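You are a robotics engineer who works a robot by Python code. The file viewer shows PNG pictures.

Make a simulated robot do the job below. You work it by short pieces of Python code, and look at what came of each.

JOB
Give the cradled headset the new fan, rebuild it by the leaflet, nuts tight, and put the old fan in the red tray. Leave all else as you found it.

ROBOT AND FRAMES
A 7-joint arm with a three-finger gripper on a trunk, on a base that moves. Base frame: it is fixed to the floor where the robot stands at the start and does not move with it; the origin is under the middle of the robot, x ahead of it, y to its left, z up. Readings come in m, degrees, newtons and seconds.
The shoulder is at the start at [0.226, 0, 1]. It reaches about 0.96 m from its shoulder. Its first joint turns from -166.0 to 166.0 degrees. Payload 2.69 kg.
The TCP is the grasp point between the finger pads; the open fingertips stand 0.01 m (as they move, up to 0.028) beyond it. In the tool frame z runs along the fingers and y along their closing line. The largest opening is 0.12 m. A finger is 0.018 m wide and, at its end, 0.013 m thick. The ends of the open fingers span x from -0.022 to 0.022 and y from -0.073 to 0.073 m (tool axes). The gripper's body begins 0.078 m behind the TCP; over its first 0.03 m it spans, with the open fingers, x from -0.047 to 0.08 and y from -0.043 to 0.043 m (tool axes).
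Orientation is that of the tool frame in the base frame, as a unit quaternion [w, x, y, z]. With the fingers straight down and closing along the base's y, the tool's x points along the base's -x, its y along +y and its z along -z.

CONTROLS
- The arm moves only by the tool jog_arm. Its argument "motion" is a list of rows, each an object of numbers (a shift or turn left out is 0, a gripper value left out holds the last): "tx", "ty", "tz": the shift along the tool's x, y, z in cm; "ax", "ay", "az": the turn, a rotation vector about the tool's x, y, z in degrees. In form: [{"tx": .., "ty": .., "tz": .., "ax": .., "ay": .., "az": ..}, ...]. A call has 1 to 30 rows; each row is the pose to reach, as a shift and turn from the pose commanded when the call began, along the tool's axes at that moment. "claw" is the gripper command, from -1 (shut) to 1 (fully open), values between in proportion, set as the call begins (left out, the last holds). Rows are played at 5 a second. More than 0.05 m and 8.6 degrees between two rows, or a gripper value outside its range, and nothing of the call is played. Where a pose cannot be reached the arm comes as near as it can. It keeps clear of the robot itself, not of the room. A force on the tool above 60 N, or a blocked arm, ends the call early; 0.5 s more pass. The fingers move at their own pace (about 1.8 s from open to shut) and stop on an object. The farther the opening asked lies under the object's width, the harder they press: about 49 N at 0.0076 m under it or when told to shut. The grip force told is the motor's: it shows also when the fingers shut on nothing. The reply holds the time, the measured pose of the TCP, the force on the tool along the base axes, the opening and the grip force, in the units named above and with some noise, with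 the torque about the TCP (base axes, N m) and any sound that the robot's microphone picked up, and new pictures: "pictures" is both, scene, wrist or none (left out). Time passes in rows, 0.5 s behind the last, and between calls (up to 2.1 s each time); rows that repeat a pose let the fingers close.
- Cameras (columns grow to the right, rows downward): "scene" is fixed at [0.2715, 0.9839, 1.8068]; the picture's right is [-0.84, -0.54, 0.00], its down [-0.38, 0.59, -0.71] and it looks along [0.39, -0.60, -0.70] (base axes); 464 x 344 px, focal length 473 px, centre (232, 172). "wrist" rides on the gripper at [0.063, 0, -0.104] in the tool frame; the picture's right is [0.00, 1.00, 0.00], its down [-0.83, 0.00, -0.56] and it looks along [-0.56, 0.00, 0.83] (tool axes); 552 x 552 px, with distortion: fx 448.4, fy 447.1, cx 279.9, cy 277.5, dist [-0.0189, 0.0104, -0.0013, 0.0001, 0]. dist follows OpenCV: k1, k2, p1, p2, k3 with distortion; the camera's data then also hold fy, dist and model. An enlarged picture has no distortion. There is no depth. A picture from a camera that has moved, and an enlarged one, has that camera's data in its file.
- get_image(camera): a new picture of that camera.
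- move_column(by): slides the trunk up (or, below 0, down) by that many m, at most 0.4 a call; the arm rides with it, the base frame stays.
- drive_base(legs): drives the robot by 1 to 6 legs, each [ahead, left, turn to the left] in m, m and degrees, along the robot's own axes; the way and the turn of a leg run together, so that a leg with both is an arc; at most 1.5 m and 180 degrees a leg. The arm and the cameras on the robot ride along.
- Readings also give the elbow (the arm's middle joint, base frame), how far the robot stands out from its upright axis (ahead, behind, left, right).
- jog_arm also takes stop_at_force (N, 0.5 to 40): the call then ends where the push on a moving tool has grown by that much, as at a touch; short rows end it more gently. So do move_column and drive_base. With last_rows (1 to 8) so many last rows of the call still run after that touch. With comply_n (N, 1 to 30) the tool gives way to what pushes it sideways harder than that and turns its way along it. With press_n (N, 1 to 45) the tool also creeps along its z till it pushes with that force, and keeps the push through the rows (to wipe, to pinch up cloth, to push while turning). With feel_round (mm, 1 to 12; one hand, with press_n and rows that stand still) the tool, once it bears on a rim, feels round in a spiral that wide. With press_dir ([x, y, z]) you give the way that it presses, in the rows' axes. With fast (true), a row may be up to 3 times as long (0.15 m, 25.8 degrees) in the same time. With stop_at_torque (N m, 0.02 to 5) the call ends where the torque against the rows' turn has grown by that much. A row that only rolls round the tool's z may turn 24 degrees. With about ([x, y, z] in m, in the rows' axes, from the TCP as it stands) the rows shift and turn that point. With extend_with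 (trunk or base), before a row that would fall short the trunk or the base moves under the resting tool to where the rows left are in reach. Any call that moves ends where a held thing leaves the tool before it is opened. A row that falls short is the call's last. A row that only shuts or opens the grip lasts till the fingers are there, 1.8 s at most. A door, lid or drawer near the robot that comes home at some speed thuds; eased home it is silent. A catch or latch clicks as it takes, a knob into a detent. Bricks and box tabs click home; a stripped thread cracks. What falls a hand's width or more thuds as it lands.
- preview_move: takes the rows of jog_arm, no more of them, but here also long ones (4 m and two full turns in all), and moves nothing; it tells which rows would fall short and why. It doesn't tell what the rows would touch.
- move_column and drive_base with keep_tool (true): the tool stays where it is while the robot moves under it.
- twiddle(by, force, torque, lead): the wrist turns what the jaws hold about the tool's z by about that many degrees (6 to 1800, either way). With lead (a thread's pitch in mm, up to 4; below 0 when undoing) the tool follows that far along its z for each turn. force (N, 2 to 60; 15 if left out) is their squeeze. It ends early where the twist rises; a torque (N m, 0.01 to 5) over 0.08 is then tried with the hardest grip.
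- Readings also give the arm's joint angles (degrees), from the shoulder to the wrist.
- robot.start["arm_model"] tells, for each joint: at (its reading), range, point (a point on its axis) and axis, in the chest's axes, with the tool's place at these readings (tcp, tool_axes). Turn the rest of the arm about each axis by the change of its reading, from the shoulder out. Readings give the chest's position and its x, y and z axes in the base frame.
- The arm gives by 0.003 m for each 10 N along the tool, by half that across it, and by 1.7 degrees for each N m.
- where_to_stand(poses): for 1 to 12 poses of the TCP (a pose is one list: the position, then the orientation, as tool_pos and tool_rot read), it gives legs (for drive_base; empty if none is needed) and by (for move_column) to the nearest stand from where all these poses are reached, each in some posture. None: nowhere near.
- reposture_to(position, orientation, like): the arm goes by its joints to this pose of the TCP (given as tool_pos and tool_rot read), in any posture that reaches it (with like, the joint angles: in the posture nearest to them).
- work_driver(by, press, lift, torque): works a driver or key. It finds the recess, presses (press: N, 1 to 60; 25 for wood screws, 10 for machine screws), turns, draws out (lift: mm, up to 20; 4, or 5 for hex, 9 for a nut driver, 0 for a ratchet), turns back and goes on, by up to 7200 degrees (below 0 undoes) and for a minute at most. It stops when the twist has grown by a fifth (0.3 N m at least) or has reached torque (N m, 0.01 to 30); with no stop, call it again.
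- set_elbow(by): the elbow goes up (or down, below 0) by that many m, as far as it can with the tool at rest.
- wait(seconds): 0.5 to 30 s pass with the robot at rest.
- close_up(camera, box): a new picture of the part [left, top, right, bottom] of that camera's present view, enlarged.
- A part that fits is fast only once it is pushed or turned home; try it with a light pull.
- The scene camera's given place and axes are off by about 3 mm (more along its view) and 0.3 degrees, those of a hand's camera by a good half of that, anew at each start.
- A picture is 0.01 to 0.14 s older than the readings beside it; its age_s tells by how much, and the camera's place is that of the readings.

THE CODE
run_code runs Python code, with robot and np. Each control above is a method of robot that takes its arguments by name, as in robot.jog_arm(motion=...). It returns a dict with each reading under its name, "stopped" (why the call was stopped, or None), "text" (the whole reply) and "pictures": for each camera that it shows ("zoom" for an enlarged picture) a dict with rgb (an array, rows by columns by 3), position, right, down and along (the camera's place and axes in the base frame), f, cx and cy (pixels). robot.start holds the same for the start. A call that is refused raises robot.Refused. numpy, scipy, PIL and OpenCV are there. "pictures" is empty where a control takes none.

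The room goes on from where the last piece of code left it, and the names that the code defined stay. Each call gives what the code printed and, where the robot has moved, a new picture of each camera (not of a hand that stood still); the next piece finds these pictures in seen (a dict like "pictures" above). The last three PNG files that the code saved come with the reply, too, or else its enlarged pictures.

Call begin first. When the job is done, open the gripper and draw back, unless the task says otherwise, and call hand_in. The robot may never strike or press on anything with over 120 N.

Request:
begin()

```text
The code runs in /workdir/runs/start0.
time: 0.0
tool_pos: [0.3798, -0.4038, 1.0203]
tool_rot: [0.0, -0.001, 1.0, 0.0]
contact_force: [-0.1, -0.6, 0.5]
wrist_torque: [-0.01, 0.0, -0.01]
width: 0.12
grip_force: 0.1
joint angles: [15.6, 103.9, 61.5, 103.5, 68.1, 113.1, 52.8]
elbow: [0.5512, -0.1235, 1.1022]
trunk travel left (down, up): [-0.577, 0.037]
robot x, y, heading: [-0.0022, 0.0014, 0.0]
stands out: [0.619, 0.306, 0.306, 0.484]
chest position: [0.1262, 0.0001, 1.0007]
chest axes: [[1.0, 0.0, 0.0], [0.0, 1.0, 0.0], [0.0, 0.0, 1.0]]
at 0 s; pictures: scene, wrist
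```

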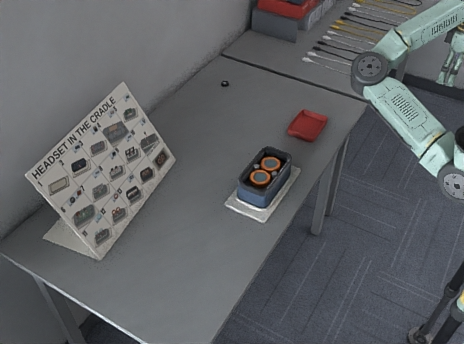

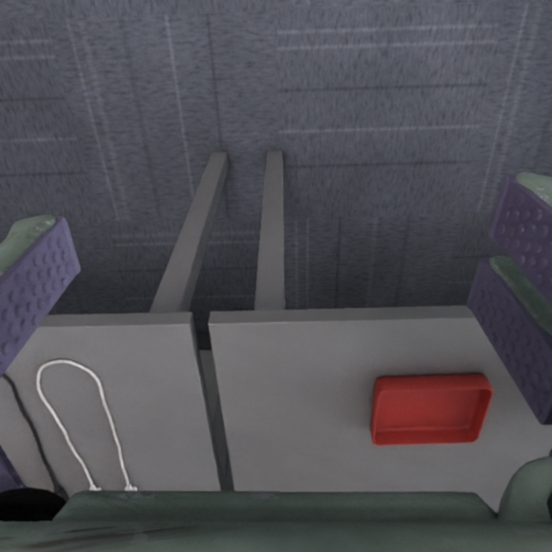

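```python
print(robot.start.keys())
print(robot.start['arm_model'])
from PIL import Image
import os
def save(p,name):
    Image.fromarray(p['rgb']).save(name)
r=robot.close_up(camera='scene',box=[15,70,190,270]); save(r['pictures']['zoom'],'a.png'); print(r['text'])
r=robot.close_up(camera='scene',box=[205,95,345,235]); save(r['pictures']['zoom'],'b.png')
r=robot.close_up(camera='scene',box=[200,0,420,140]); save(r['pictures']['zoom'],'c.png')
print({k:v for k,v in r['pictures']['zoom'].items() if k!='rgb'})
print(r['pictures']['zoom']['rgb'].shape)
print({k:v for k,v in robot.start['pictures']['wrist'].items() if k!='rgb'})
print({k:v for k,v in robot.start.items() if k not in('pictures','arm_model')})
```

```text
dict_keys(['stopped', 'text', 'time', 'tool_pos', 'tool_rot', 'contact_force', 'wrist_torque', 'width', 'grip_force', 'joint angles', 'elbow', 'trunk travel left (down, up)', 'robot x, y, heading', 'stands out', 'chest position', 'chest axes', 'pictures', 'arm_model'])
{'at': [15.65, 103.93, 61.52, 103.52, 68.15, 113.14, 52.77], 'range': [[-164.0, 164.0], [-66.0, 124.0], [-147.0, 147.0], [2.0, 147.0], [-164.0, 164.0], [-115.0, 115.0], [-172.0, 172.0]], 'point': [[0.1, 0.0, 0.1], [0.1, 0.0, 0.0], [0.2009, -0.0283, 0.026], [0.4242, -0.123, 0.103], [0.3893, -0.223, 0.1604], [0.2531, -0.4021, 0.2568], [0.2531, -0.4022, 0.1868]], 'axis': [[0.0, 0.0, -1.0], [-0.2697, -0.9629, 0.0], [0.9346, -0.2618, 0.2407], [0.0751, -0.5162, -0.8531], [-0.5564, -0.7317, 0.3937], [0.796, -0.6053, 0.0001], [-0.0004, -0.0007, -1.0]], 'slides': [False, False, False, False, False, False, False], 'tcp': [0.253, -0.4023, 0.0214], 'tool_axes': [[-1.0, 0.0004, 0.0004], [0.0004, 1.0, -0.0007], [-0.0004, -0.0007, -1.0]]}
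1.72 times; it has an f, cx and cy of its own
{'position': array([0.2715, 0.9839, 1.8068]), 'right': array([-0.8401, -0.5425,  0.    ]), 'down': array([-0.3814,  0.5906, -0.7111]), 'along': array([ 0.3858, -0.5974, -0.703 ]), 'f': 996.7, 'cx': 67.5, 'cy': 362.8, 'age_s': 0.08}
(344, 464, 3)
{'position': array([ 0.3166, -0.4018,  1.1257]), 'right': array([-5.2e-03,  1.0e+00, -3.0e-04]), 'down': array([0.8314, 0.0045, 0.5556]), 'along': array([ 0.5556,  0.0027, -0.8314]), 'f': 448.4, 'cx': 279.9, 'cy': 277.5, 'fy': 447.1, 'dist': array([-0.0189,  0.0104, -0.0013,  0.0001,  0.    ]), 'model': 'radial', 'age_s': 0.027}
{'stopped': None, 'text': 'time: 0.0\ntool_pos: [0.3798, -0.4038, 1.0203]\ntool_rot: [0.0, -0.001, 1.0, 0.0]\ncontact_force: [-0.1, -0.6, 0.5]\nwrist_torque: [-0.01, 0.0, -0.01]\nwidth: 0.12\ngrip_force: 0.1\njoint angles: [15.6, 103.9, 61.5, 103.5, 68.1, 113.1, 52.8]\nelbow: [0.5512, -0.1235, 1.1022]\ntrunk travel left (down, up): [-0.577, 0.037]\nrobot x, y, heading: [-0.0022, 0.0014, 0.0]\nstands out: [0.619, 0.306, 0.306, 0.484]\nchest position: [0.1262, 0.0001, 1.0007]\nchest axes: [[1.0, 0.0, 0.0], [0.0, 1.0, 0.0], [0.0, 0.0, 1.0]]', 'time': 0.0, 'tool_pos': [0.3798, -0.4038, 1.0203], 'tool_rot': [0.0, -0.001, 1.0, 0.0], 'contact_force': [-0.1, -0.6, 0.5], 'wrist_torque': [-0.01, 0.0, -0.01], 'width': 0.12, 'grip_force': 0.1, 'joint angles': [15.6, 103.9, 61.5, 103.5, 68.1, 113.1, 52.8], 'elbow': [0.5512, -0.1235, 1.1022], 'trunk travel left (down, up)': [-0.577, 0.037], 'robot x, y, heading': [-0.0022, 0.0014, 0.0], 'stands out': [0.619, 0.306, 0.306, 0.484], 'chest position': [0.1262, 0.0001, 1.0007], 'chest axes': [[1.0, 0.0, 0.0], [0.0, 1.0, 0.0], [0.0, 0.0, 1.0]]}
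at 0 s; pictures: a.png, b.png, c.png
```

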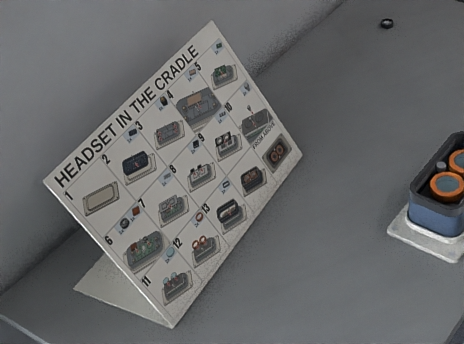

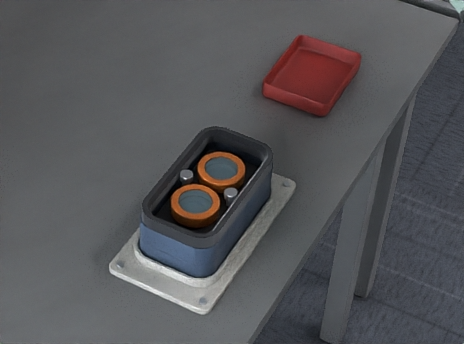

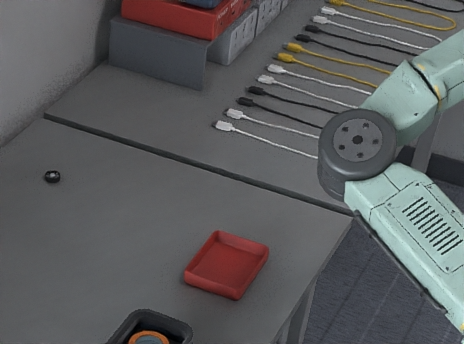

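```python
import cv2, json
from scipy.spatial.transform import Rotation as Rot
np.set_printoptions(precision=4,suppress=True,linewidth=150)
def ray(p,u,v):
    if 'dist' in p and p.get('dist') is not None:
        K=np.array([[p['f'],0,p['cx']],[0,p.get('fy',p['f']),p['cy']],[0,0,1]])
        x,y=cv2.undistortPoints(np.array([[[u,v]]],float),K,np.array(p['dist']))[0,0]
    else:
        x=(u-p['cx'])/p['f']; y=(v-p['cy'])/p['f']
    d=np.array(p['along'])+x*np.array(p['right'])+y*np.array(p['down'])
    return np.array(p['position']),d/np.linalg.norm(d)
def onz(p,u,v,z):
    o,d=ray(p,u,v); return o+d*(z-o[2])/d[2]
def tri(*obs):
    A=np.zeros((3,3));b=np.zeros(3);rs=[]
    for p,u,v in obs:
        o,d=ray(p,u,v);M=np.eye(3)-np.outer(d,d);A+=M;b+=M@o;rs.append((o,M))
    X=np.linalg.solve(A,b)
    return X,[round(float(np.linalg.norm(M@(X-o))*1000),2) for o,M in rs]
def proj(p,X):
    X=np.array(X,float)-p['position']
    z=X@p['along'];x=X@p['right']/z;y=X@p['down']/z
    if p.get('dist') is not None:
        k1,k2,p1,p2,k3=p['dist'];r2=x*x+y*y;s=1+k1*r2+k2*r2*r2+k3*r2**3
        x,y=x*s+2*p1*x*y+p2*(r2+2*x*x),y*s+p1*(r2+2*y*y)+2*p2*x*y
    return np.stack([p['cx']+p['f']*x,p['cy']+p.get('fy',p['f'])*y],-1)
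S0=robot.start['pictures']['scene'];W0=robot.start['pictures']['wrist']
print(tri((S0,307,125),(W0,429,410)))
print(tri((S0,367,102),(W0,209,324)))
X,_=tri((S0,367,102),(W0,209,324))
for n,(u,v) in dict(corner=(367,102),backcorner=(221,56),leafL=(100,261),leafR=(175,160),leafback=(42,238),cradle1=(224,205),cradle2=(263,222),cradle3=(300,168),thing=(225,84),tableL=(0,243),edge=(211,343)).items():
    print(n,onz(S0,u,v,X[2]))
```

```text
(array([ 0.7425, -0.2239,  0.7753]), [2.83, 2.83])
(array([ 0.6208, -0.4756,  0.7651]), [3.57, 3.57])
corner [ 0.6241 -0.4799  0.7651]
backcorner [ 1.2551 -0.4545  0.7651]
leafL [0.9544 0.5674 0.7651]
leafR [1.0271 0.152  0.7651]
leafback [1.1418 0.5985 0.7651]
cradle1 [0.7883 0.2269 0.7651]
cradle2 [0.6601 0.2203 0.7651]
cradle3 [ 0.6723 -0.0331  0.7651]
thing [ 1.1282 -0.2928  0.7651]
tableL [1.2245 0.6722 0.7651]
edge [0.5808 0.5938 0.7651]
at 0 s; pictures: none, as the robot has not moved
```

```python
def q2R(q): return Rot.from_quat([q[1],q[2],q[3],q[0]]).as_matrix()
def R2q(R):
    x,y,z,w=Rot.from_matrix(R).as_quat(); return [float(w),float(x),float(y),float(z)]
class St: pass
st=St()
st.p=np.array(robot.start['tool_pos']);st.R=q2R(robot.start['tool_rot']);st.last=robot.start
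def sync(r):
    st.p=np.array(r['tool_pos']);st.R=q2R(r['tool_rot']);st.last=r
def Rdown(yaw=0,pitch=0):
    # yaw about base z ; pitch>0 tilts the fingers toward the forward (away from camera) side
    R0=np.diag([-1.,1,-1])
    return Rot.from_euler('z',yaw,degrees=True).as_matrix()@Rot.from_euler('y',-pitch,degrees=True).as_matrix()@R0
def row(p,R,p0=None,R0=None):
    p0=st.p if p0 is None else p0;R0=st.R if R0 is None else R0
    t=R0.T@(np.array(p)-p0)*100;a=Rot.from_matrix(R0.T@R).as_rotvec(degrees=True)
    return dict(tx=float(t[0]),ty=float(t[1]),tz=float(t[2]),ax=float(a[0]),ay=float(a[1]),az=float(a[2]))
def path(p,R,step=0.03,astep=7):
    p=np.array(p,float);rv=Rot.from_matrix(st.R.T@R).as_rotvec()
    n=max(1,int(np.ceil(np.linalg.norm(p-st.p)/step)),int(np.ceil(np.degrees(np.linalg.norm(rv))/astep)))
    return [(st.p+(p-st.p)*i/n,st.R@Rot.from_rotvec(rv*i/n).as_matrix()) for i in range(1,n+1)]
def brief(r):
    extra=[l for l in r['text'].split('\n') if not l.startswith(('time','tool_','contact_force','wrist_torque','width','grip_force','joint angles','elbow','trunk travel','robot x','stands out','chest'))]
    print('t',r['time'],'pos',r['tool_pos'],'F',r['contact_force'],'T',r['wrist_torque'],'w',r['width'],'g',r['grip_force'],'stop',r['stopped'],extra)
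def preview(p,R=None):
    R=st.R if R is None else R
    print(robot.preview_move(motion=[row(p,R)])['text'])
def go(p,R=None,step=0.03,astep=7,hold=0,quiet=False,**kw):
    R=st.R if R is None else R
    P=path(p,R,step,astep);P=P+[P[-1]]*hold
    while P:
        ch=P[:30];P=P[30:]
        r=robot.jog_arm(motion=[row(a,b) for a,b in ch],**kw)
        st.last=r
        err=np.linalg.norm(np.array(r['tool_pos'])-ch[-1][0])
        if r['stopped'] or err>0.012:
            sync(r);print('!! stopped/short',err);brief(r);return r
        st.p,st.R=np.array(ch[-1][0]),ch[-1][1]
    if not quiet: brief(r)
    return r
def wrist(): return robot.get_image(camera='wrist')['pictures']['wrist']
def scene(): return robot.get_image(camera='scene')['pictures']['scene']
def zoom(box,cam='wrist'): return robot.close_up(camera=cam,box=[int(b) for b in box])['pictures']['zoom']
print(preview([0.55,0.1,1.08],Rdown(0)))
print(preview([0.75,0.33,1.05],Rdown(10,15)))
b0=np.array([0.9544,0.5674,0.765]);b1=np.array([1.0271,0.152,0.765]);e=(b1-b0)/np.linalg.norm(b1-b0)
for (u,v),b in (((24,174),b0),((125,81),b1)):
    o,d=ray(S0,u,v);print(o+d*((b-o)@e)/(d@e))
```

```text
every row is in reach
None
every row is in reach
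None
[1.0995 0.5928 1.0315]
[1.1635 0.1759 1.0293]
at 0 s; pictures: scene, wrist
```

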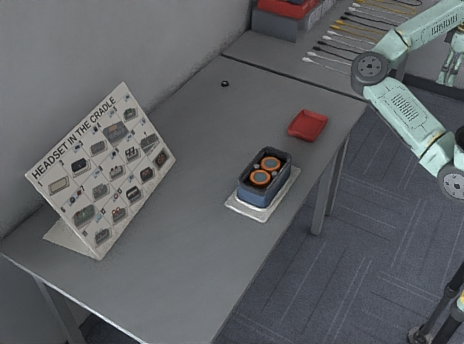

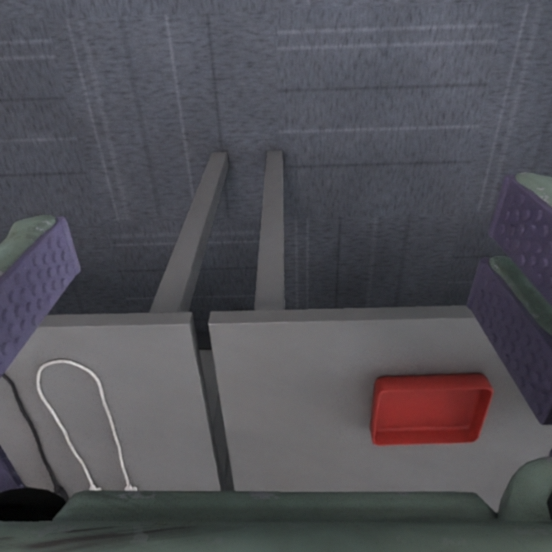

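```python
r=go([0.62,0.1,1.02],Rdown(0),step=0.04)
W1=wrist();save(W1,'a.png')
CAM=np.array([0.063,0,-0.104])
def campose(c,R): return np.array(c)-R@CAM
R=Rdown(10,28)
p=campose([0.71,0.31,1.09],R);print(p)
preview(p,R)
print(r['joint angles'],r['elbow'])
```

```text
t 3.3 pos [0.6198, 0.1017, 1.0205] F [0.0, -0.1, -0.3] T [0.0, -0.06, 0.03] w 0.12 g 0.1 stop None ["joints allow a turn about the tool's z of: [40.0, -40.0]"]
[0.8129 0.3281 1.0278]
every row is in reach
[-73.3, 108.9, 63.7, 107.9, 62.4, 107.4, 136.7] [0.3505, 0.3115, 1.1292]
at 3 s; pictures: scene, wrist, a.png
```

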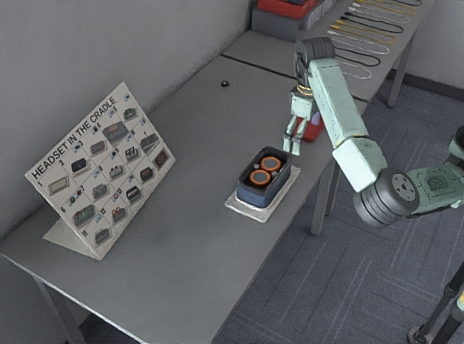

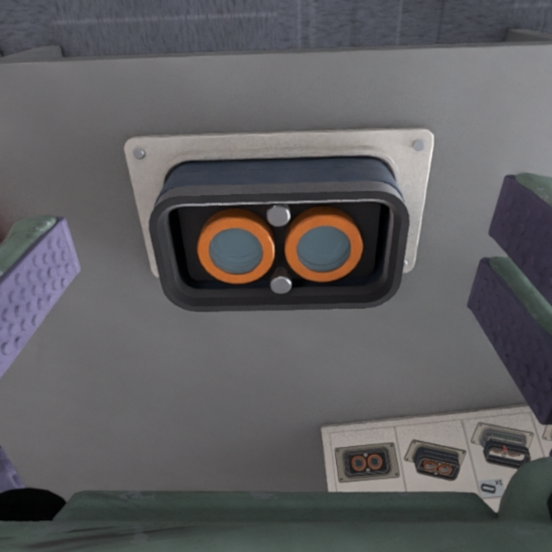

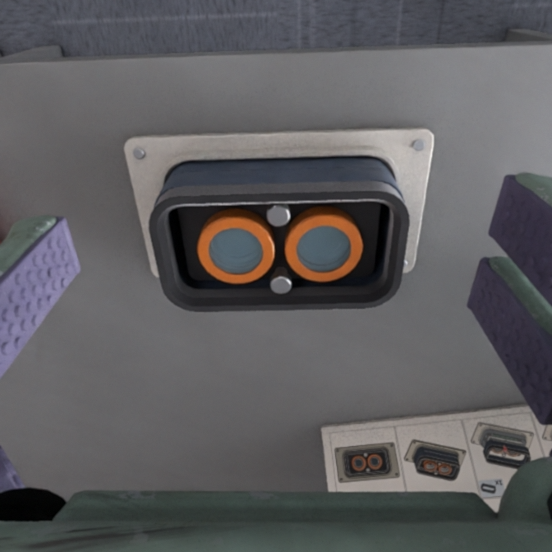

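```python
Z1=zoom([120,70,440,390]);save(Z1,'a.png')
r=go(p,R,step=0.03)
W2=wrist()
def rot180(p,name,s=1):
    im=Image.fromarray(p['rgb'][::-1,::-1].copy())
    if s!=1: im=im.resize((int(im.width*s),int(im.height*s)),Image.LANCZOS)
    im.save(name)
rot180(W2,'b.png',1.5)
```

```text
t 5.8 pos [0.8144, 0.3289, 1.0276] F [1.2, -0.1, 1.1] T [0.04, 0.02, 0.0] w 0.12 g 0.1 stop None ["joints allow a turn about the tool's z of: [0.0, -340.0]"]
at 6 s; pictures: scene, wrist, a.png, b.png
```

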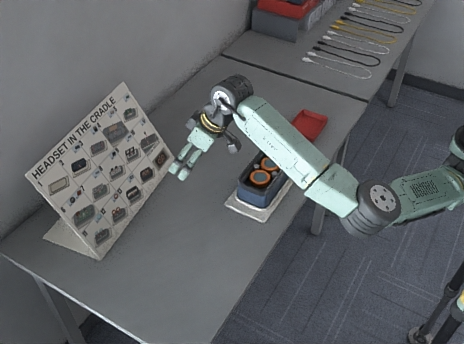

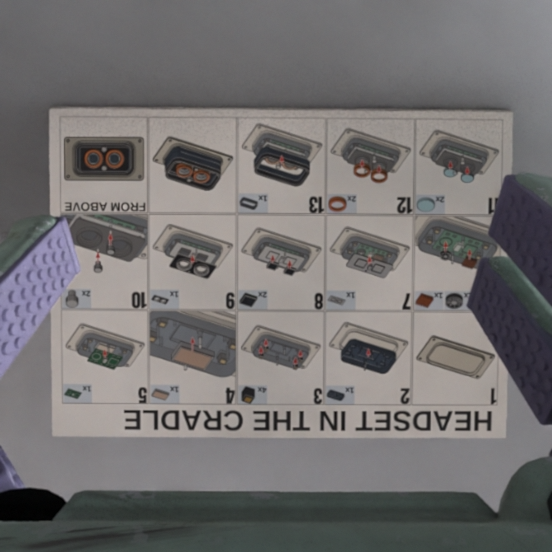

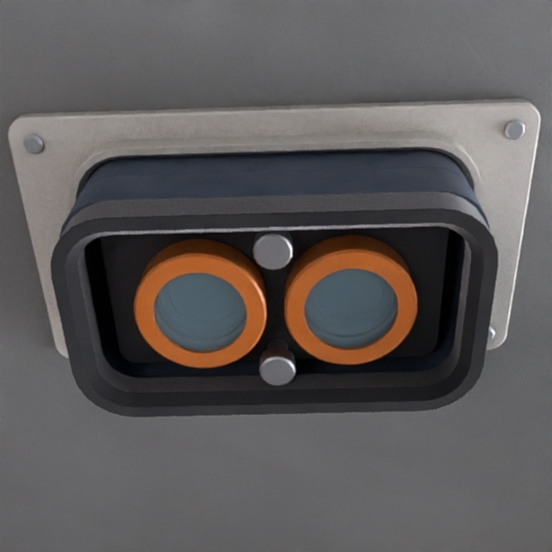

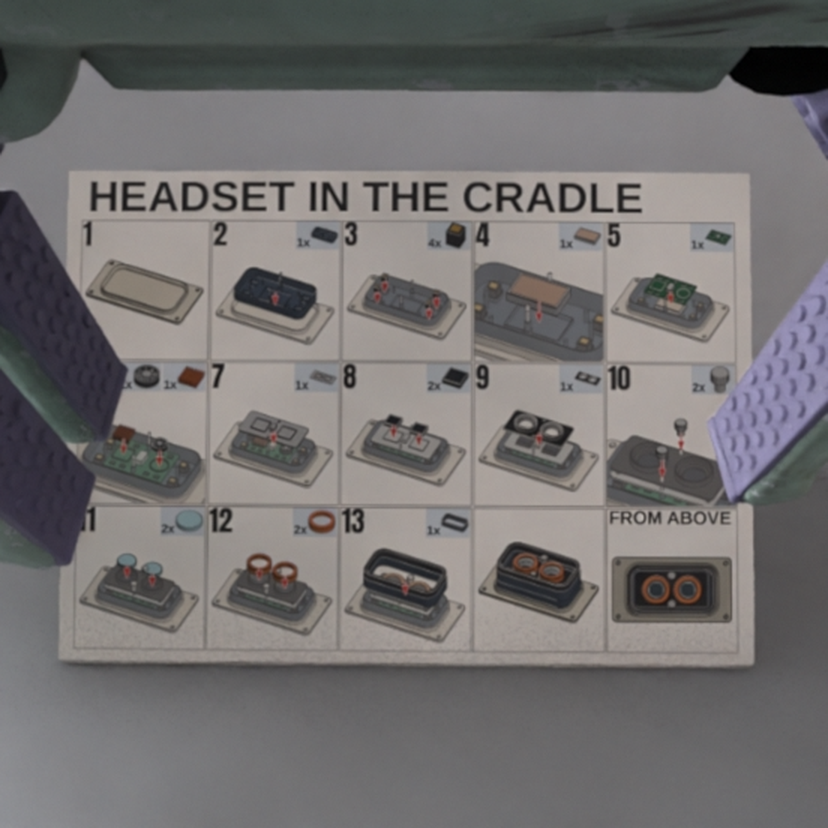

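```python
def mosaic(ps,name,cols=2,flip=True):
    ims=[p['rgb'][::-1,::-1] if flip else p['rgb'] for p in ps]
    h=max(i.shape[0] for i in ims);w=max(i.shape[1] for i in ims)
    rows=(len(ims)+cols-1)//cols
    M=np.zeros((rows*h,cols*w,3),np.uint8)
    for k,i in enumerate(ims): M[(k//cols)*h:(k//cols)*h+i.shape[0],(k%cols)*w:(k%cols)*w+i.shape[1]]=i
    Image.fromarray(M).save(name)
xs=[458,370,282,194,105];ys=[357,262,165]
PAN={}
for j in range(3):
    for i in range(5):
        n=j*5+i+1
        if n in(1,6,10,11):continue
        PAN[n]=zoom([xs[i]-49,ys[j]-49,xs[i]+49,ys[j]+49])
p0=st.p.copy()
go(p0+st.R[:,1]*0.10)
W=wrist();save(W,'w.png')
for j in range(3):
    PAN[j*5+1]=zoom([458-118-49,ys[j]-49,458-118+49,ys[j]+49])
go(p0-st.R[:,1]*0.10)
PAN[10]=zoom([105+118-49,ys[1]-49,105+118+49,ys[1]+49])
mosaic([PAN[k] for k in (2,3,4,5)],'a.png');mosaic([PAN[k] for k in (6,7,8,9)],'b.png');mosaic([PAN[k] for k in (10,11,12,13,14,15)],'c.png',3)
```

```text
!! stopped/short 0.03972277350376728
t 6.8 pos [0.8024, 0.3875, 1.0279] F [0.5, 0.6, -0.5] T [0.0, 0.02, -0.02] w 0.12 g 0.0 stop None ['out of reach, approached as far as the arm can: row 3 (row 3: joint 7 at its end (1 is at the shoulder); short by 0.015 m and 0.0 degrees)', "joints allow a turn about the tool's z of: [0.0, -340.0]"]
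t 8.5 pos [0.8308, 0.229, 1.0278] F [-0.5, 0.6, 1.0] T [0.03, 0.03, -0.01] w 0.12 g 0.0 stop None ["joints allow a turn about the tool's z of: [20.0, -330.0]"]
at 8 s; pictures: scene, wrist, a.png, b.png, c.png
```

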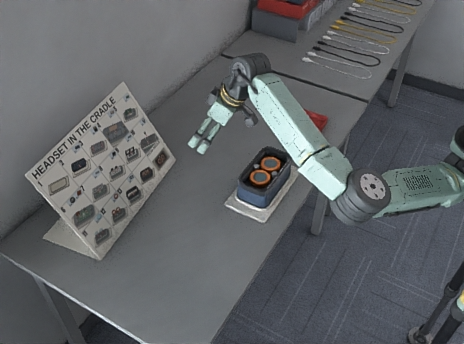

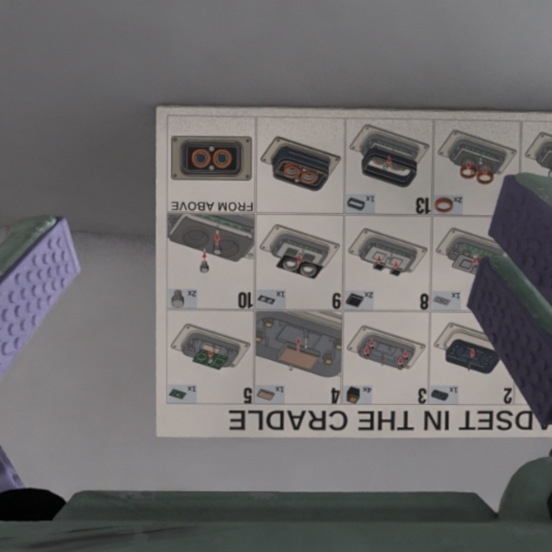

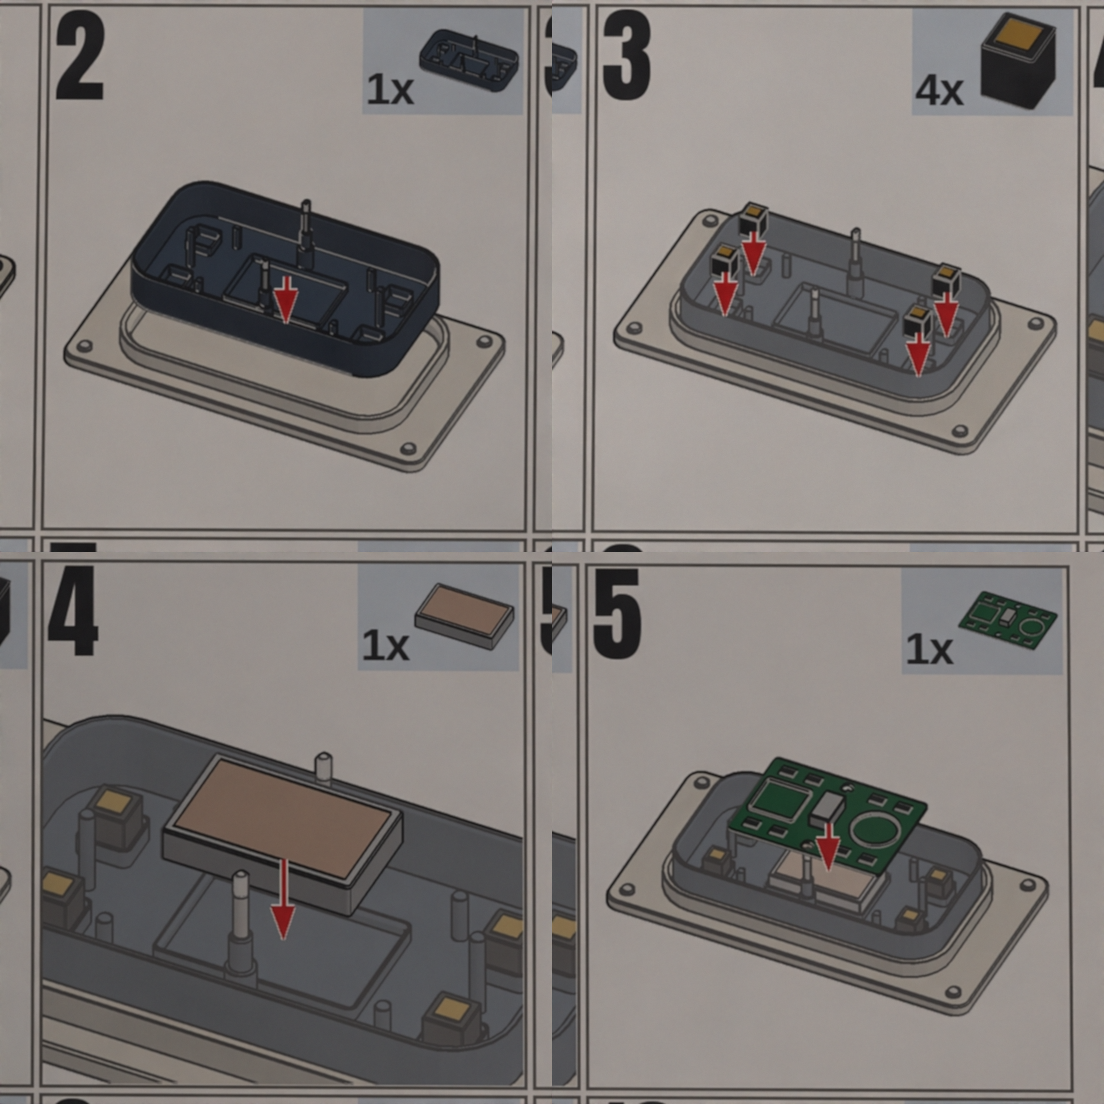

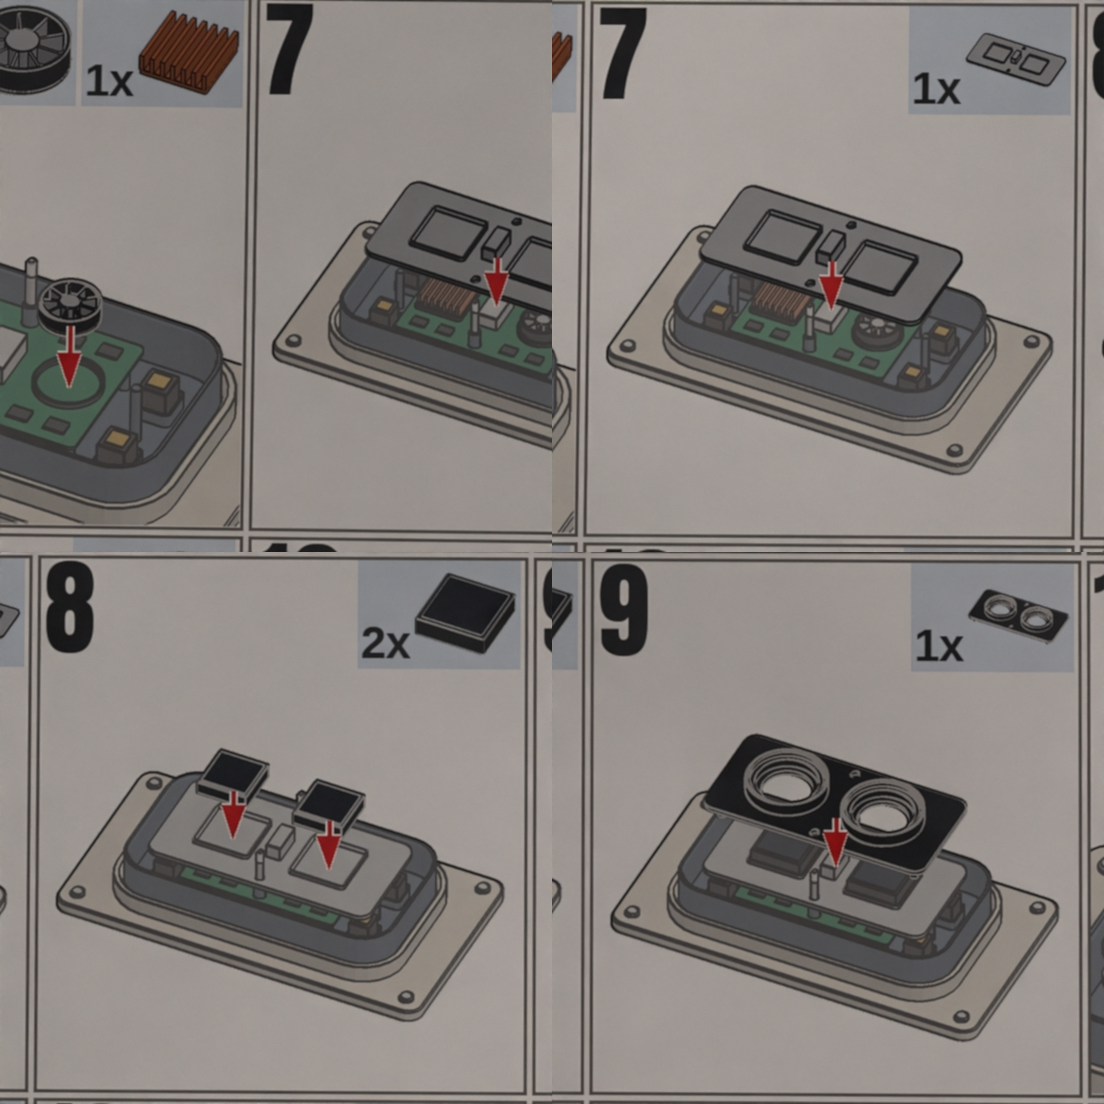

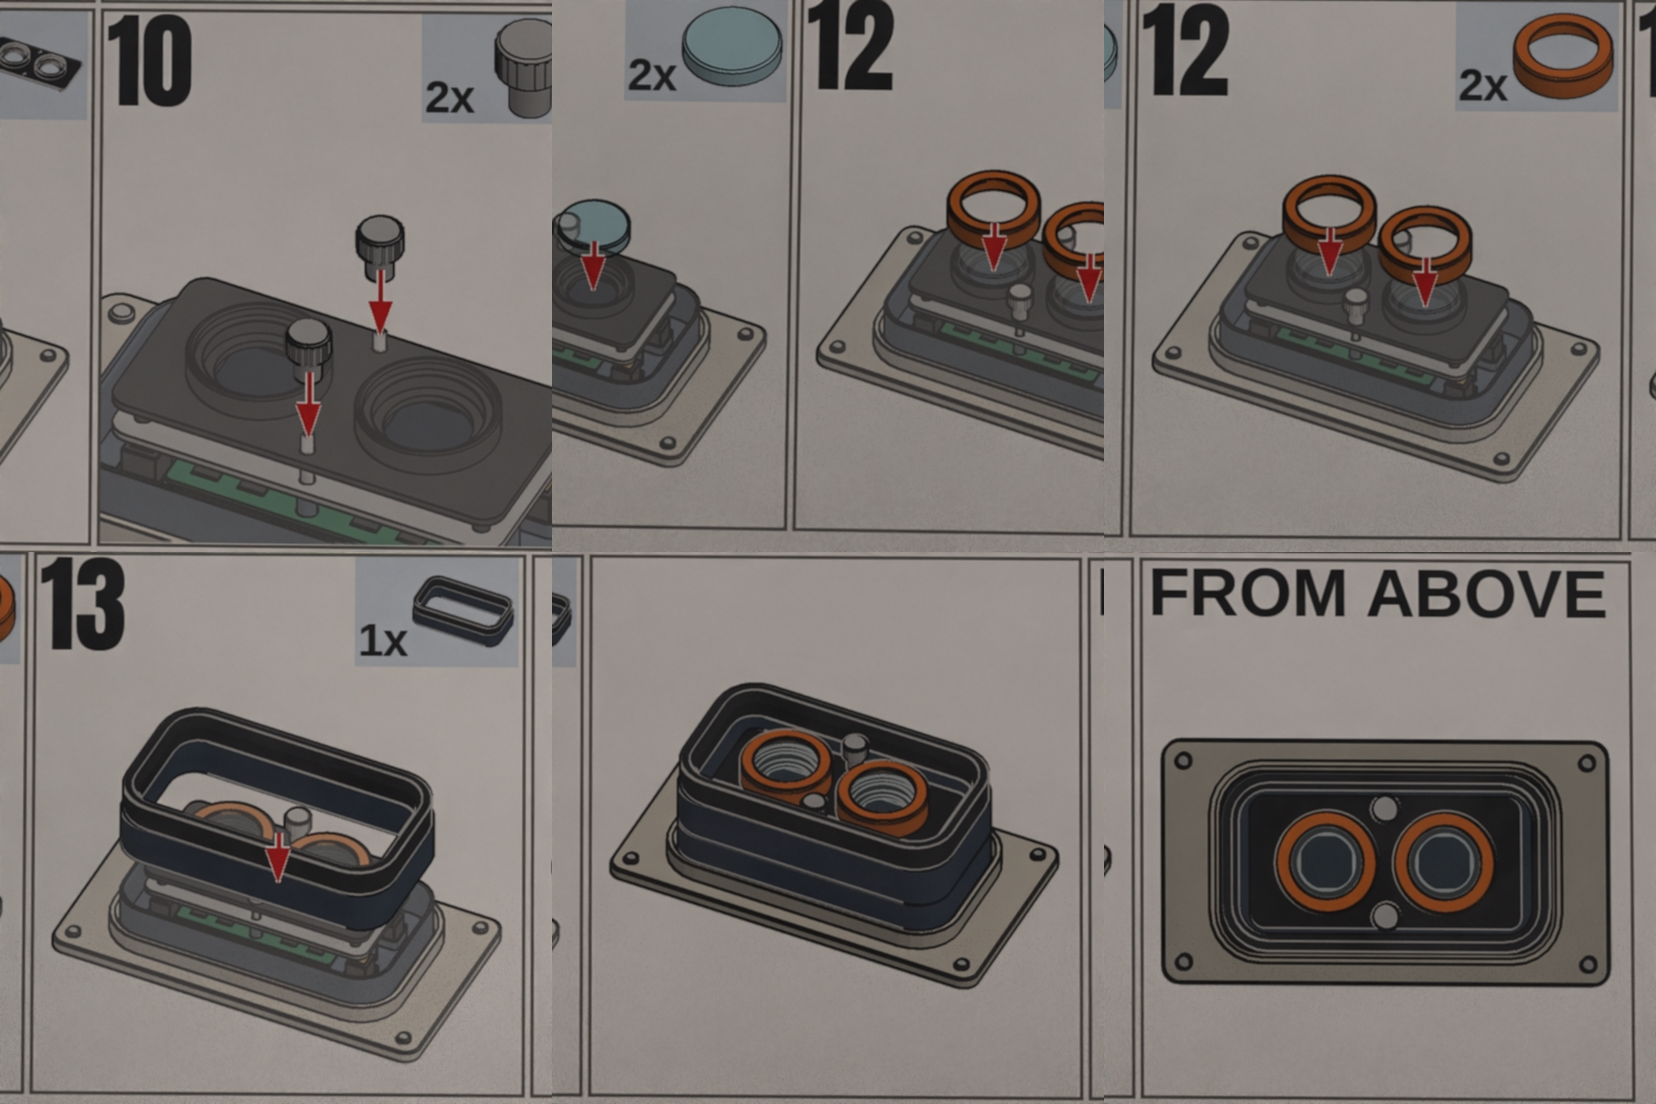

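```python
R=Rdown(22,28)
p=campose([0.78,0.40,1.03],R);preview(p,R)
R=Rdown(25,28)
p=campose([0.78,0.36,1.03],R);preview(p,R)
r=go(p,R);print(r['joint angles'])
W=wrist()
b0=np.array([0.9544,0.5674,0.765]);b1=np.array([1.0271,0.152,0.765]);t0=np.array([1.0995,0.5928,1.0315])
c6=b0+(b1-b0)*0.12+(t0-b0)*0.48;c11=b0+(b1-b0)*0.12+(t0-b0)*0.18
print(proj(W,c6),proj(W,c11))
```

```text
every row is in reach
every row is in reach
t 10.3 pos [0.8746, 0.4033, 0.968] F [-0.7, -0.4, -0.5] T [-0.01, -0.03, 0.02] w 0.12 g 0.0 stop None ["joints allow a turn about the tool's z of: [10.0, -340.0]"]
[-59.3, 99.4, 75.1, 52.3, 100.1, 80.8, 161.8]
[344.6663 307.6705] [361.0772 185.2348]
at 10 s; pictures: scene, wrist
```

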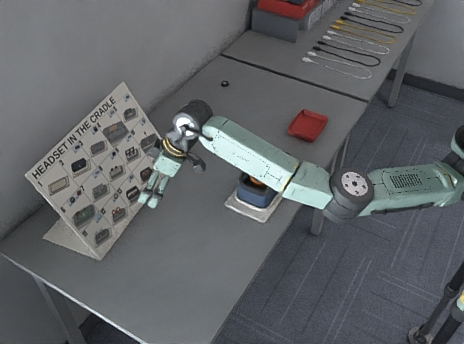

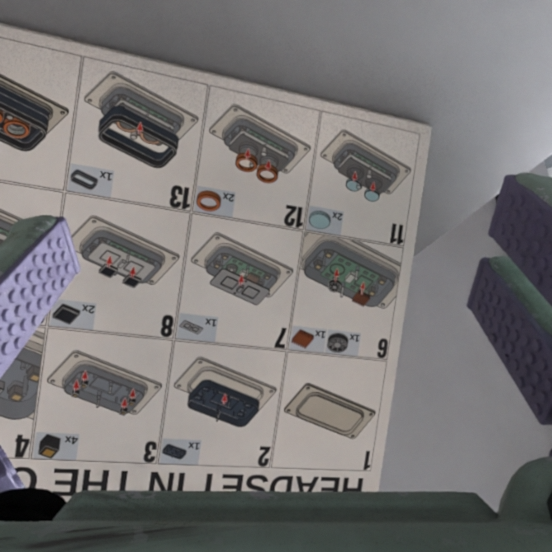

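```python
def zc(u,v,h): return zoom([u-h,v-h,u+h,v+h])
mosaic([zc(345,297,62),zc(365,178,62),zc(240,280,50),zc(258,155,52)],'a.png')
mosaic([zc(142,125,60),zc(125,258,55),zc(207,202,22),zc(325,342,36)],'b.png')
```

```text
at 10 s; pictures: a.png, b.png
```

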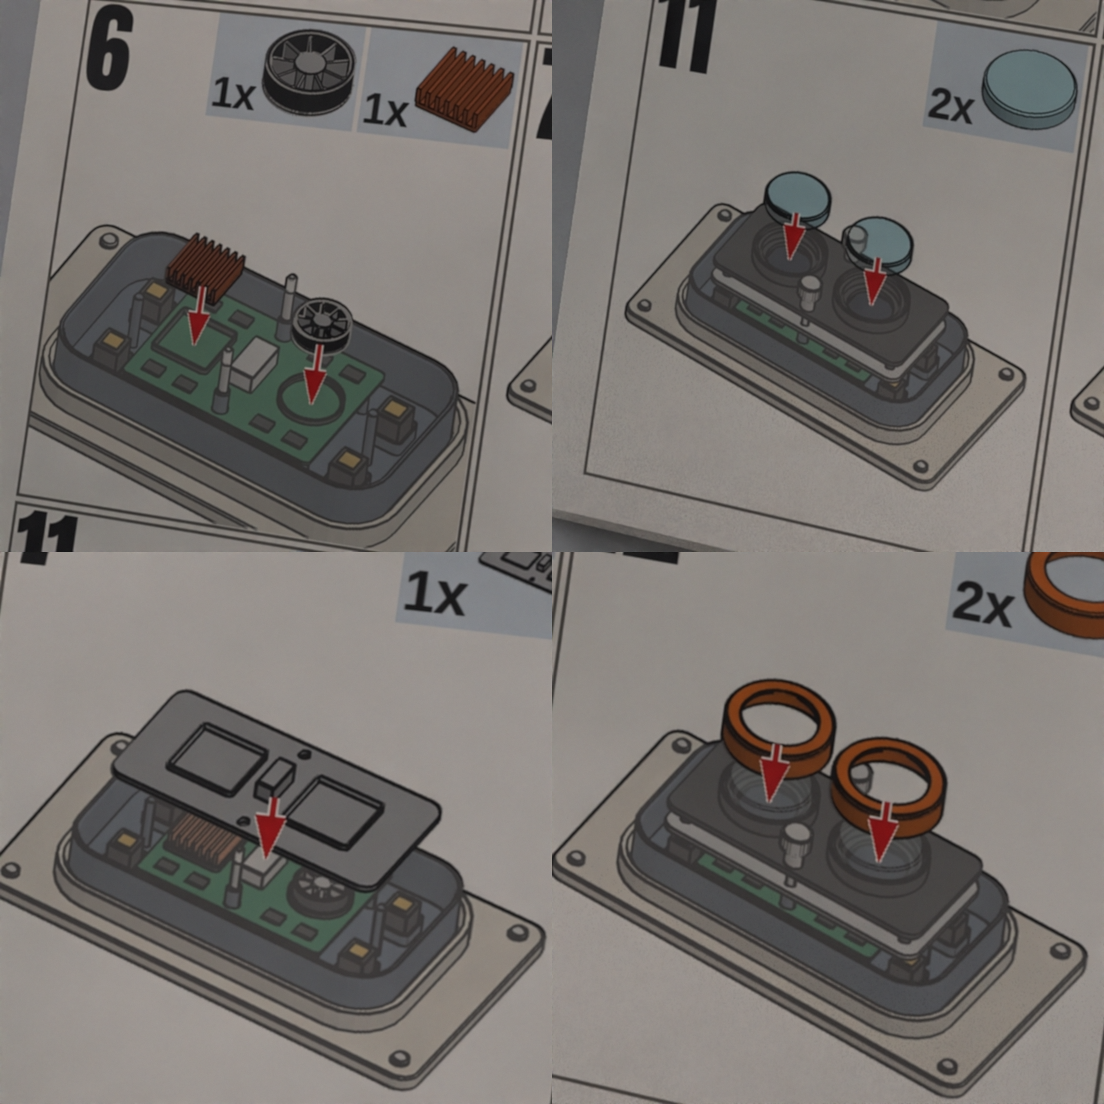

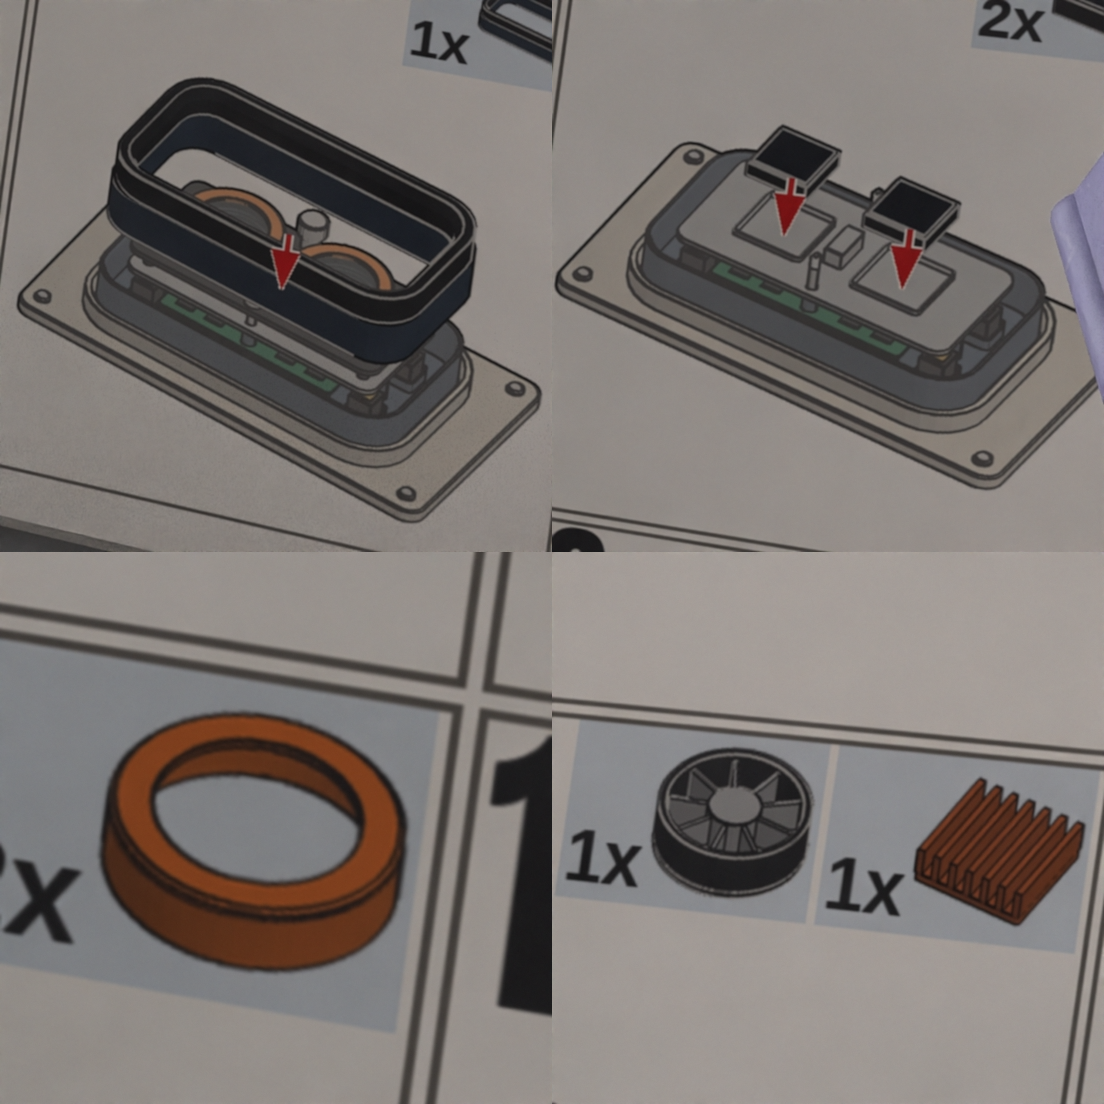

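```python
AM=robot.start['arm_model']
def fk(q,chest=None):
    T=np.eye(4);pts=[]
    for i in range(7):
        a=np.array(AM['axis'][i]);a=a/np.linalg.norm(a);pt=np.array(AM['point'][i])
        Ri=Rot.from_rotvec(a*np.radians(q[i]-AM['at'][i])).as_matrix()
        Ti=np.eye(4);Ti[:3,:3]=Ri;Ti[:3,3]=pt-Ri@pt
        pts.append(T[:3,:3]@pt+T[:3,3]);T=T@Ti
    p=T[:3,:3]@np.array(AM['tcp'])+T[:3,3];R=T[:3,:3]@np.array(AM['tool_axes']).T
    c=np.array(st.last['chest position']) if chest is None else np.array(chest)
    return p+c,R,np.array(pts)+c
p_,R_,pts=fk(st.last['joint angles']);print(p_,st.last['tool_pos'],pts[3],st.last['elbow'],st.last['chest position'])
go([0.78,0.30,1.03],Rdown(0,20))
r=go([0.80,-0.2,1.0],Rdown(-15,20),step=0.04);print(r['joint angles'],r['elbow'])
W3=wrist();u,v=proj(W3,[1.128,-0.293,0.77]);print(u,v)
Z3=zc(u,v,46);mosaic([Z3],'a.png',1)
```

```text
[0.8748 0.402  0.9682] [0.8746, 0.4033, 0.968] [0.4361 0.2855 1.0688] [0.4391, 0.286, 1.0715] [0.1262, -0.0012, 1.001]
t 12.1 pos [0.7805, 0.2983, 1.0292] F [0.3, 0.1, -0.7] T [-0.05, 0.02, 0.04] w 0.12 g 0.1 stop None ["joints allow a turn about the tool's z of: [0.0, -340.0]"]
t 15.1 pos [0.7993, -0.2008, 1.0008] F [0.5, -1.1, 0.3] T [0.0, -0.03, -0.03] w 0.12 g 0.1 stop None ["joints allow a turn about the tool's z of: [40.0, -300.0]"]
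[-26.4, 108.6, 76.0, 86.8, 86.8, 90.9, 132.0] [0.5423, 0.1231, 1.1211]
277.0941066324439 285.14322676243097
at 15 s; pictures: scene, wrist, a.png
```

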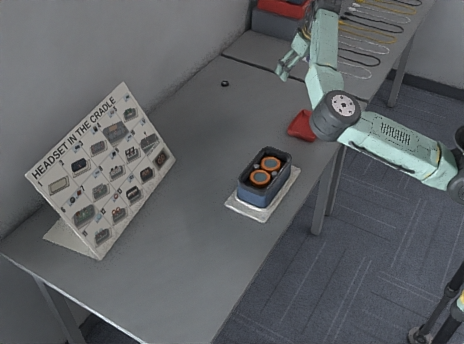

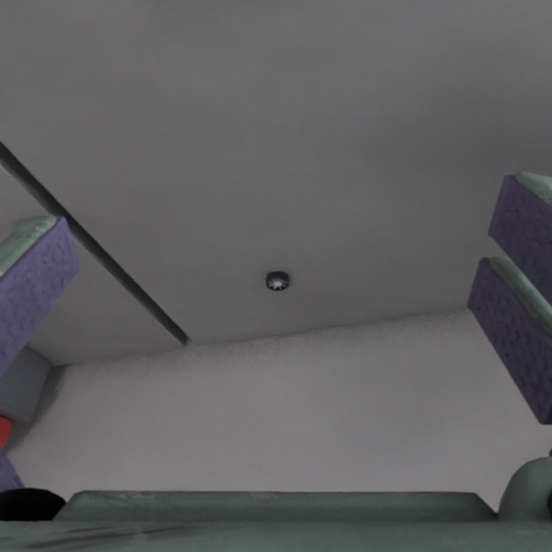

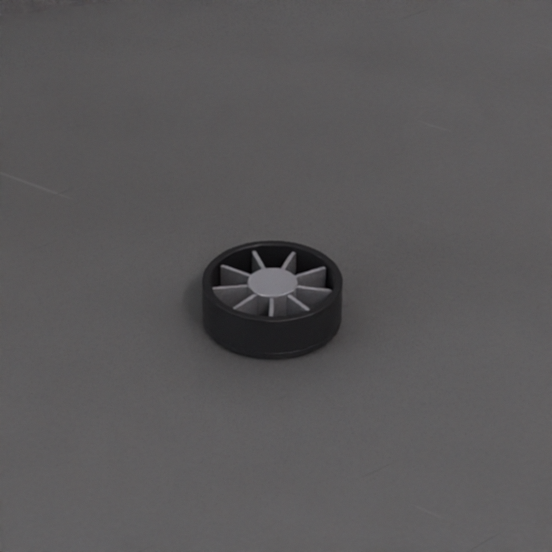

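```python
print(tri((Z3,552-272,552-280),(S0,225,83)))
for i in range(4):
    r=robot.get_image(camera='wrist');print(r.keys() if i==0 else '',r['pictures']['wrist']['position'],r['pictures']['wrist']['along'],r.get('tool_pos'))
for i in range(4):
    r=robot.wait(seconds=0.5);print(r['tool_pos'],r['tool_rot'],r['contact_force'],r['robot x, y, heading'],r['chest position'],r['width'])
print(st.p,R2q(st.R))
print(robot.where_to_stand(poses=[[1.128,-0.293,z]+R2q(Rdown(-15)) for z in (0.79,0.9)])['text'])
```

```text
(array([ 1.1276, -0.2922,  0.7698]), [0.41, 0.41])
dict_keys(['stopped', 'text', 'taken', 'pictures']) [ 0.7076 -0.1775  1.0763] [ 0.781  -0.2082 -0.5889] None
 [ 0.7076 -0.1775  1.0763] [ 0.781  -0.2082 -0.5889] None
 [ 0.7076 -0.1775  1.0763] [ 0.781  -0.2082 -0.5889] None
 [ 0.7076 -0.1775  1.0763] [ 0.781  -0.2082 -0.5889] None
[0.7992, -0.2004, 1.0005] [0.174, 0.129, 0.976, -0.025] [-1.7, 0.7, -0.3] [-0.0022, 0.0014, 0.0] [0.1271, 0.0002, 0.9999] 0.12
[0.7992, -0.2004, 1.0005] [0.174, 0.129, 0.976, -0.025] [0.3, 0.1, 0.4] [-0.0022, 0.0014, 0.0] [0.1271, 0.0002, 0.9999] 0.12
[0.7993, -0.2003, 1.0005] [0.174, 0.129, 0.976, -0.025] [1.0, -0.4, 0.6] [-0.0022, 0.0014, 0.0] [0.1271, 0.0002, 0.9999] 0.12
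[0.7992, -0.2004, 1.0005] [0.174, 0.129, 0.976, -0.025] [-0.1, 0.0, 0.2] [-0.0022, 0.0014, 0.0] [0.1271, 0.0002, 0.9999] 0.12
[ 0.8 -0.2  1. ] [0.17216259343480453, 0.12854320606946856, 0.9763825861650423, -0.02266563541681542]
legs: [[0.375, -0.15, 0.0]]
by: 0.0
at 17 s; pictures: scene, wrist
```

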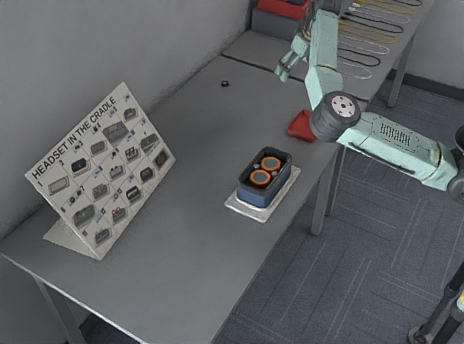

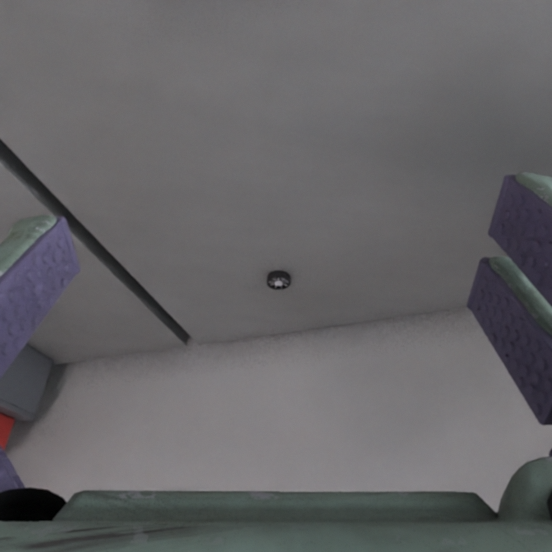

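```python
r=go([0.72,-0.08,1.0],Rdown(-15,0))
r=robot.drive_base(legs=[[0.25,-0.22,0]]);sync(r);print(r['text'])
preview([1.128,-0.293,0.79],Rdown(-15))
preview([1.128,-0.293,0.90],Rdown(-15))
preview([1.128,-0.293,0.79],Rdown(-90))
```

```text
t 18.6 pos [0.7198, -0.0796, 1.002] F [0.5, -0.7, -0.2] T [0.03, -0.04, 0.01] w 0.12 g 0.0 stop None ["joints allow a turn about the tool's z of: [30.0, -310.0]"]
time: 21.2
tool_pos: [0.9677, -0.3037, 1.0016]
tool_rot: [0.001, 0.13, 0.992, -0.001]
contact_force: [0.5, 0.0, -0.3]
wrist_torque: [0.01, -0.02, 0.02]
width: 0.12
grip_force: 0.1
joint angles: [-39.7, 107.8, 71.7, 91.6, 70.8, 106.7, 137.3]
elbow: [0.7565, -0.0334, 1.1177]
trunk travel left (down, up): [-0.577, 0.037]
robot x, y, heading: [0.248, -0.2248, 0.2]
stands out: [0.769, 0.306, 0.306, 0.306]
chest position: [0.3734, -0.223, 0.9997]
chest axes: [[1.0, -0.0001, -0.0002], [0.0001, 1.0, 0.0001], [0.0002, -0.0001, 1.0]]
every row is in reach
every row is in reach
would fall short: row 1 (row 1: joint 7 at its end (1 is at the shoulder); short by 0.162 m and 46.0 degrees; another posture of the arm reaches the last pose; with extend_with the robot looks for a place from which the rows are in reach)
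at 21 s; pictures: scene, wrist
```

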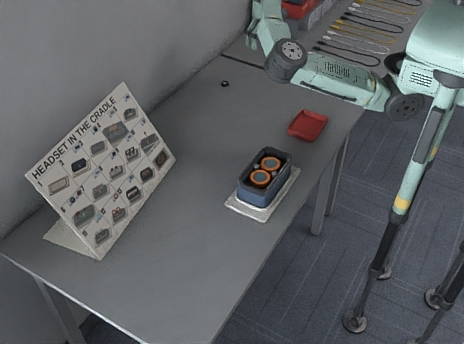

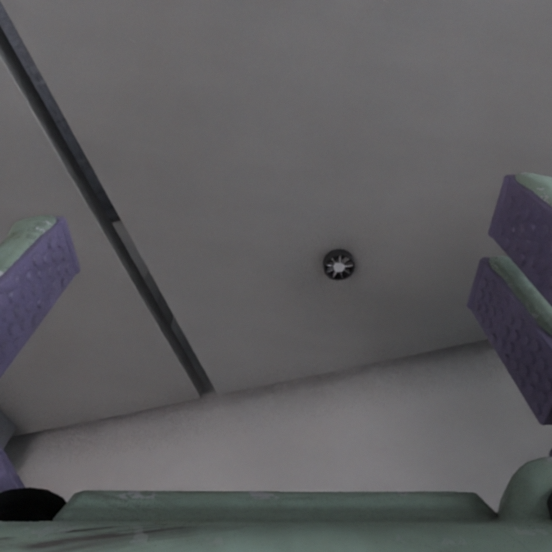

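```python
def settle(t=0.5):
    r=robot.wait(seconds=t);st.last=r;return r
def zat(X,h=46,W=None):
    W=wrist() if W is None else W
    u,v=proj(W,X);u=int(round(min(max(u,h),552-h)));v=int(round(min(max(v,h),552-h)))
    return zc(u,v,h)
F0=np.array([1.1276,-0.2922,0.77])
FV=[]
for pos,yaw in (([1.06,-0.292,0.86],0),([1.128,-0.33,0.86],70),([1.11,-0.292,0.83],0)):
    go(pos,Rdown(yaw));settle()
    FV.append(zat(F0,60))
mosaic(FV,'a.png',3,flip=False)
for z in FV: print(proj(z,F0))
```

```text
t 22.8 pos [1.061, -0.2913, 0.859] F [-0.8, 0.9, 0.2] T [-0.05, -0.02, 0.01] w 0.12 g 0.0 stop None ["joints allow a turn about the tool's z of: [30.0, -310.0]"]
t 25.8 pos [1.1287, -0.3312, 0.8581] F [0.4, 0.3, 0.1] T [0.0, -0.02, 0.02] w 0.12 g 0.0 stop None ["joints allow a turn about the tool's z of: [100.0, -250.0]"]
t 28.9 pos [1.1109, -0.2909, 0.8298] F [0.1, 0.8, -0.8] T [-0.02, -0.03, -0.01] w 0.12 g 0.1 stop None ["joints allow a turn about the tool's z of: [30.0, -310.0]"]
[277.8534 274.4042]
[274.2511 278.0432]
[276.8043 276.7187]
at 29 s; pictures: scene, wrist, a.png
```

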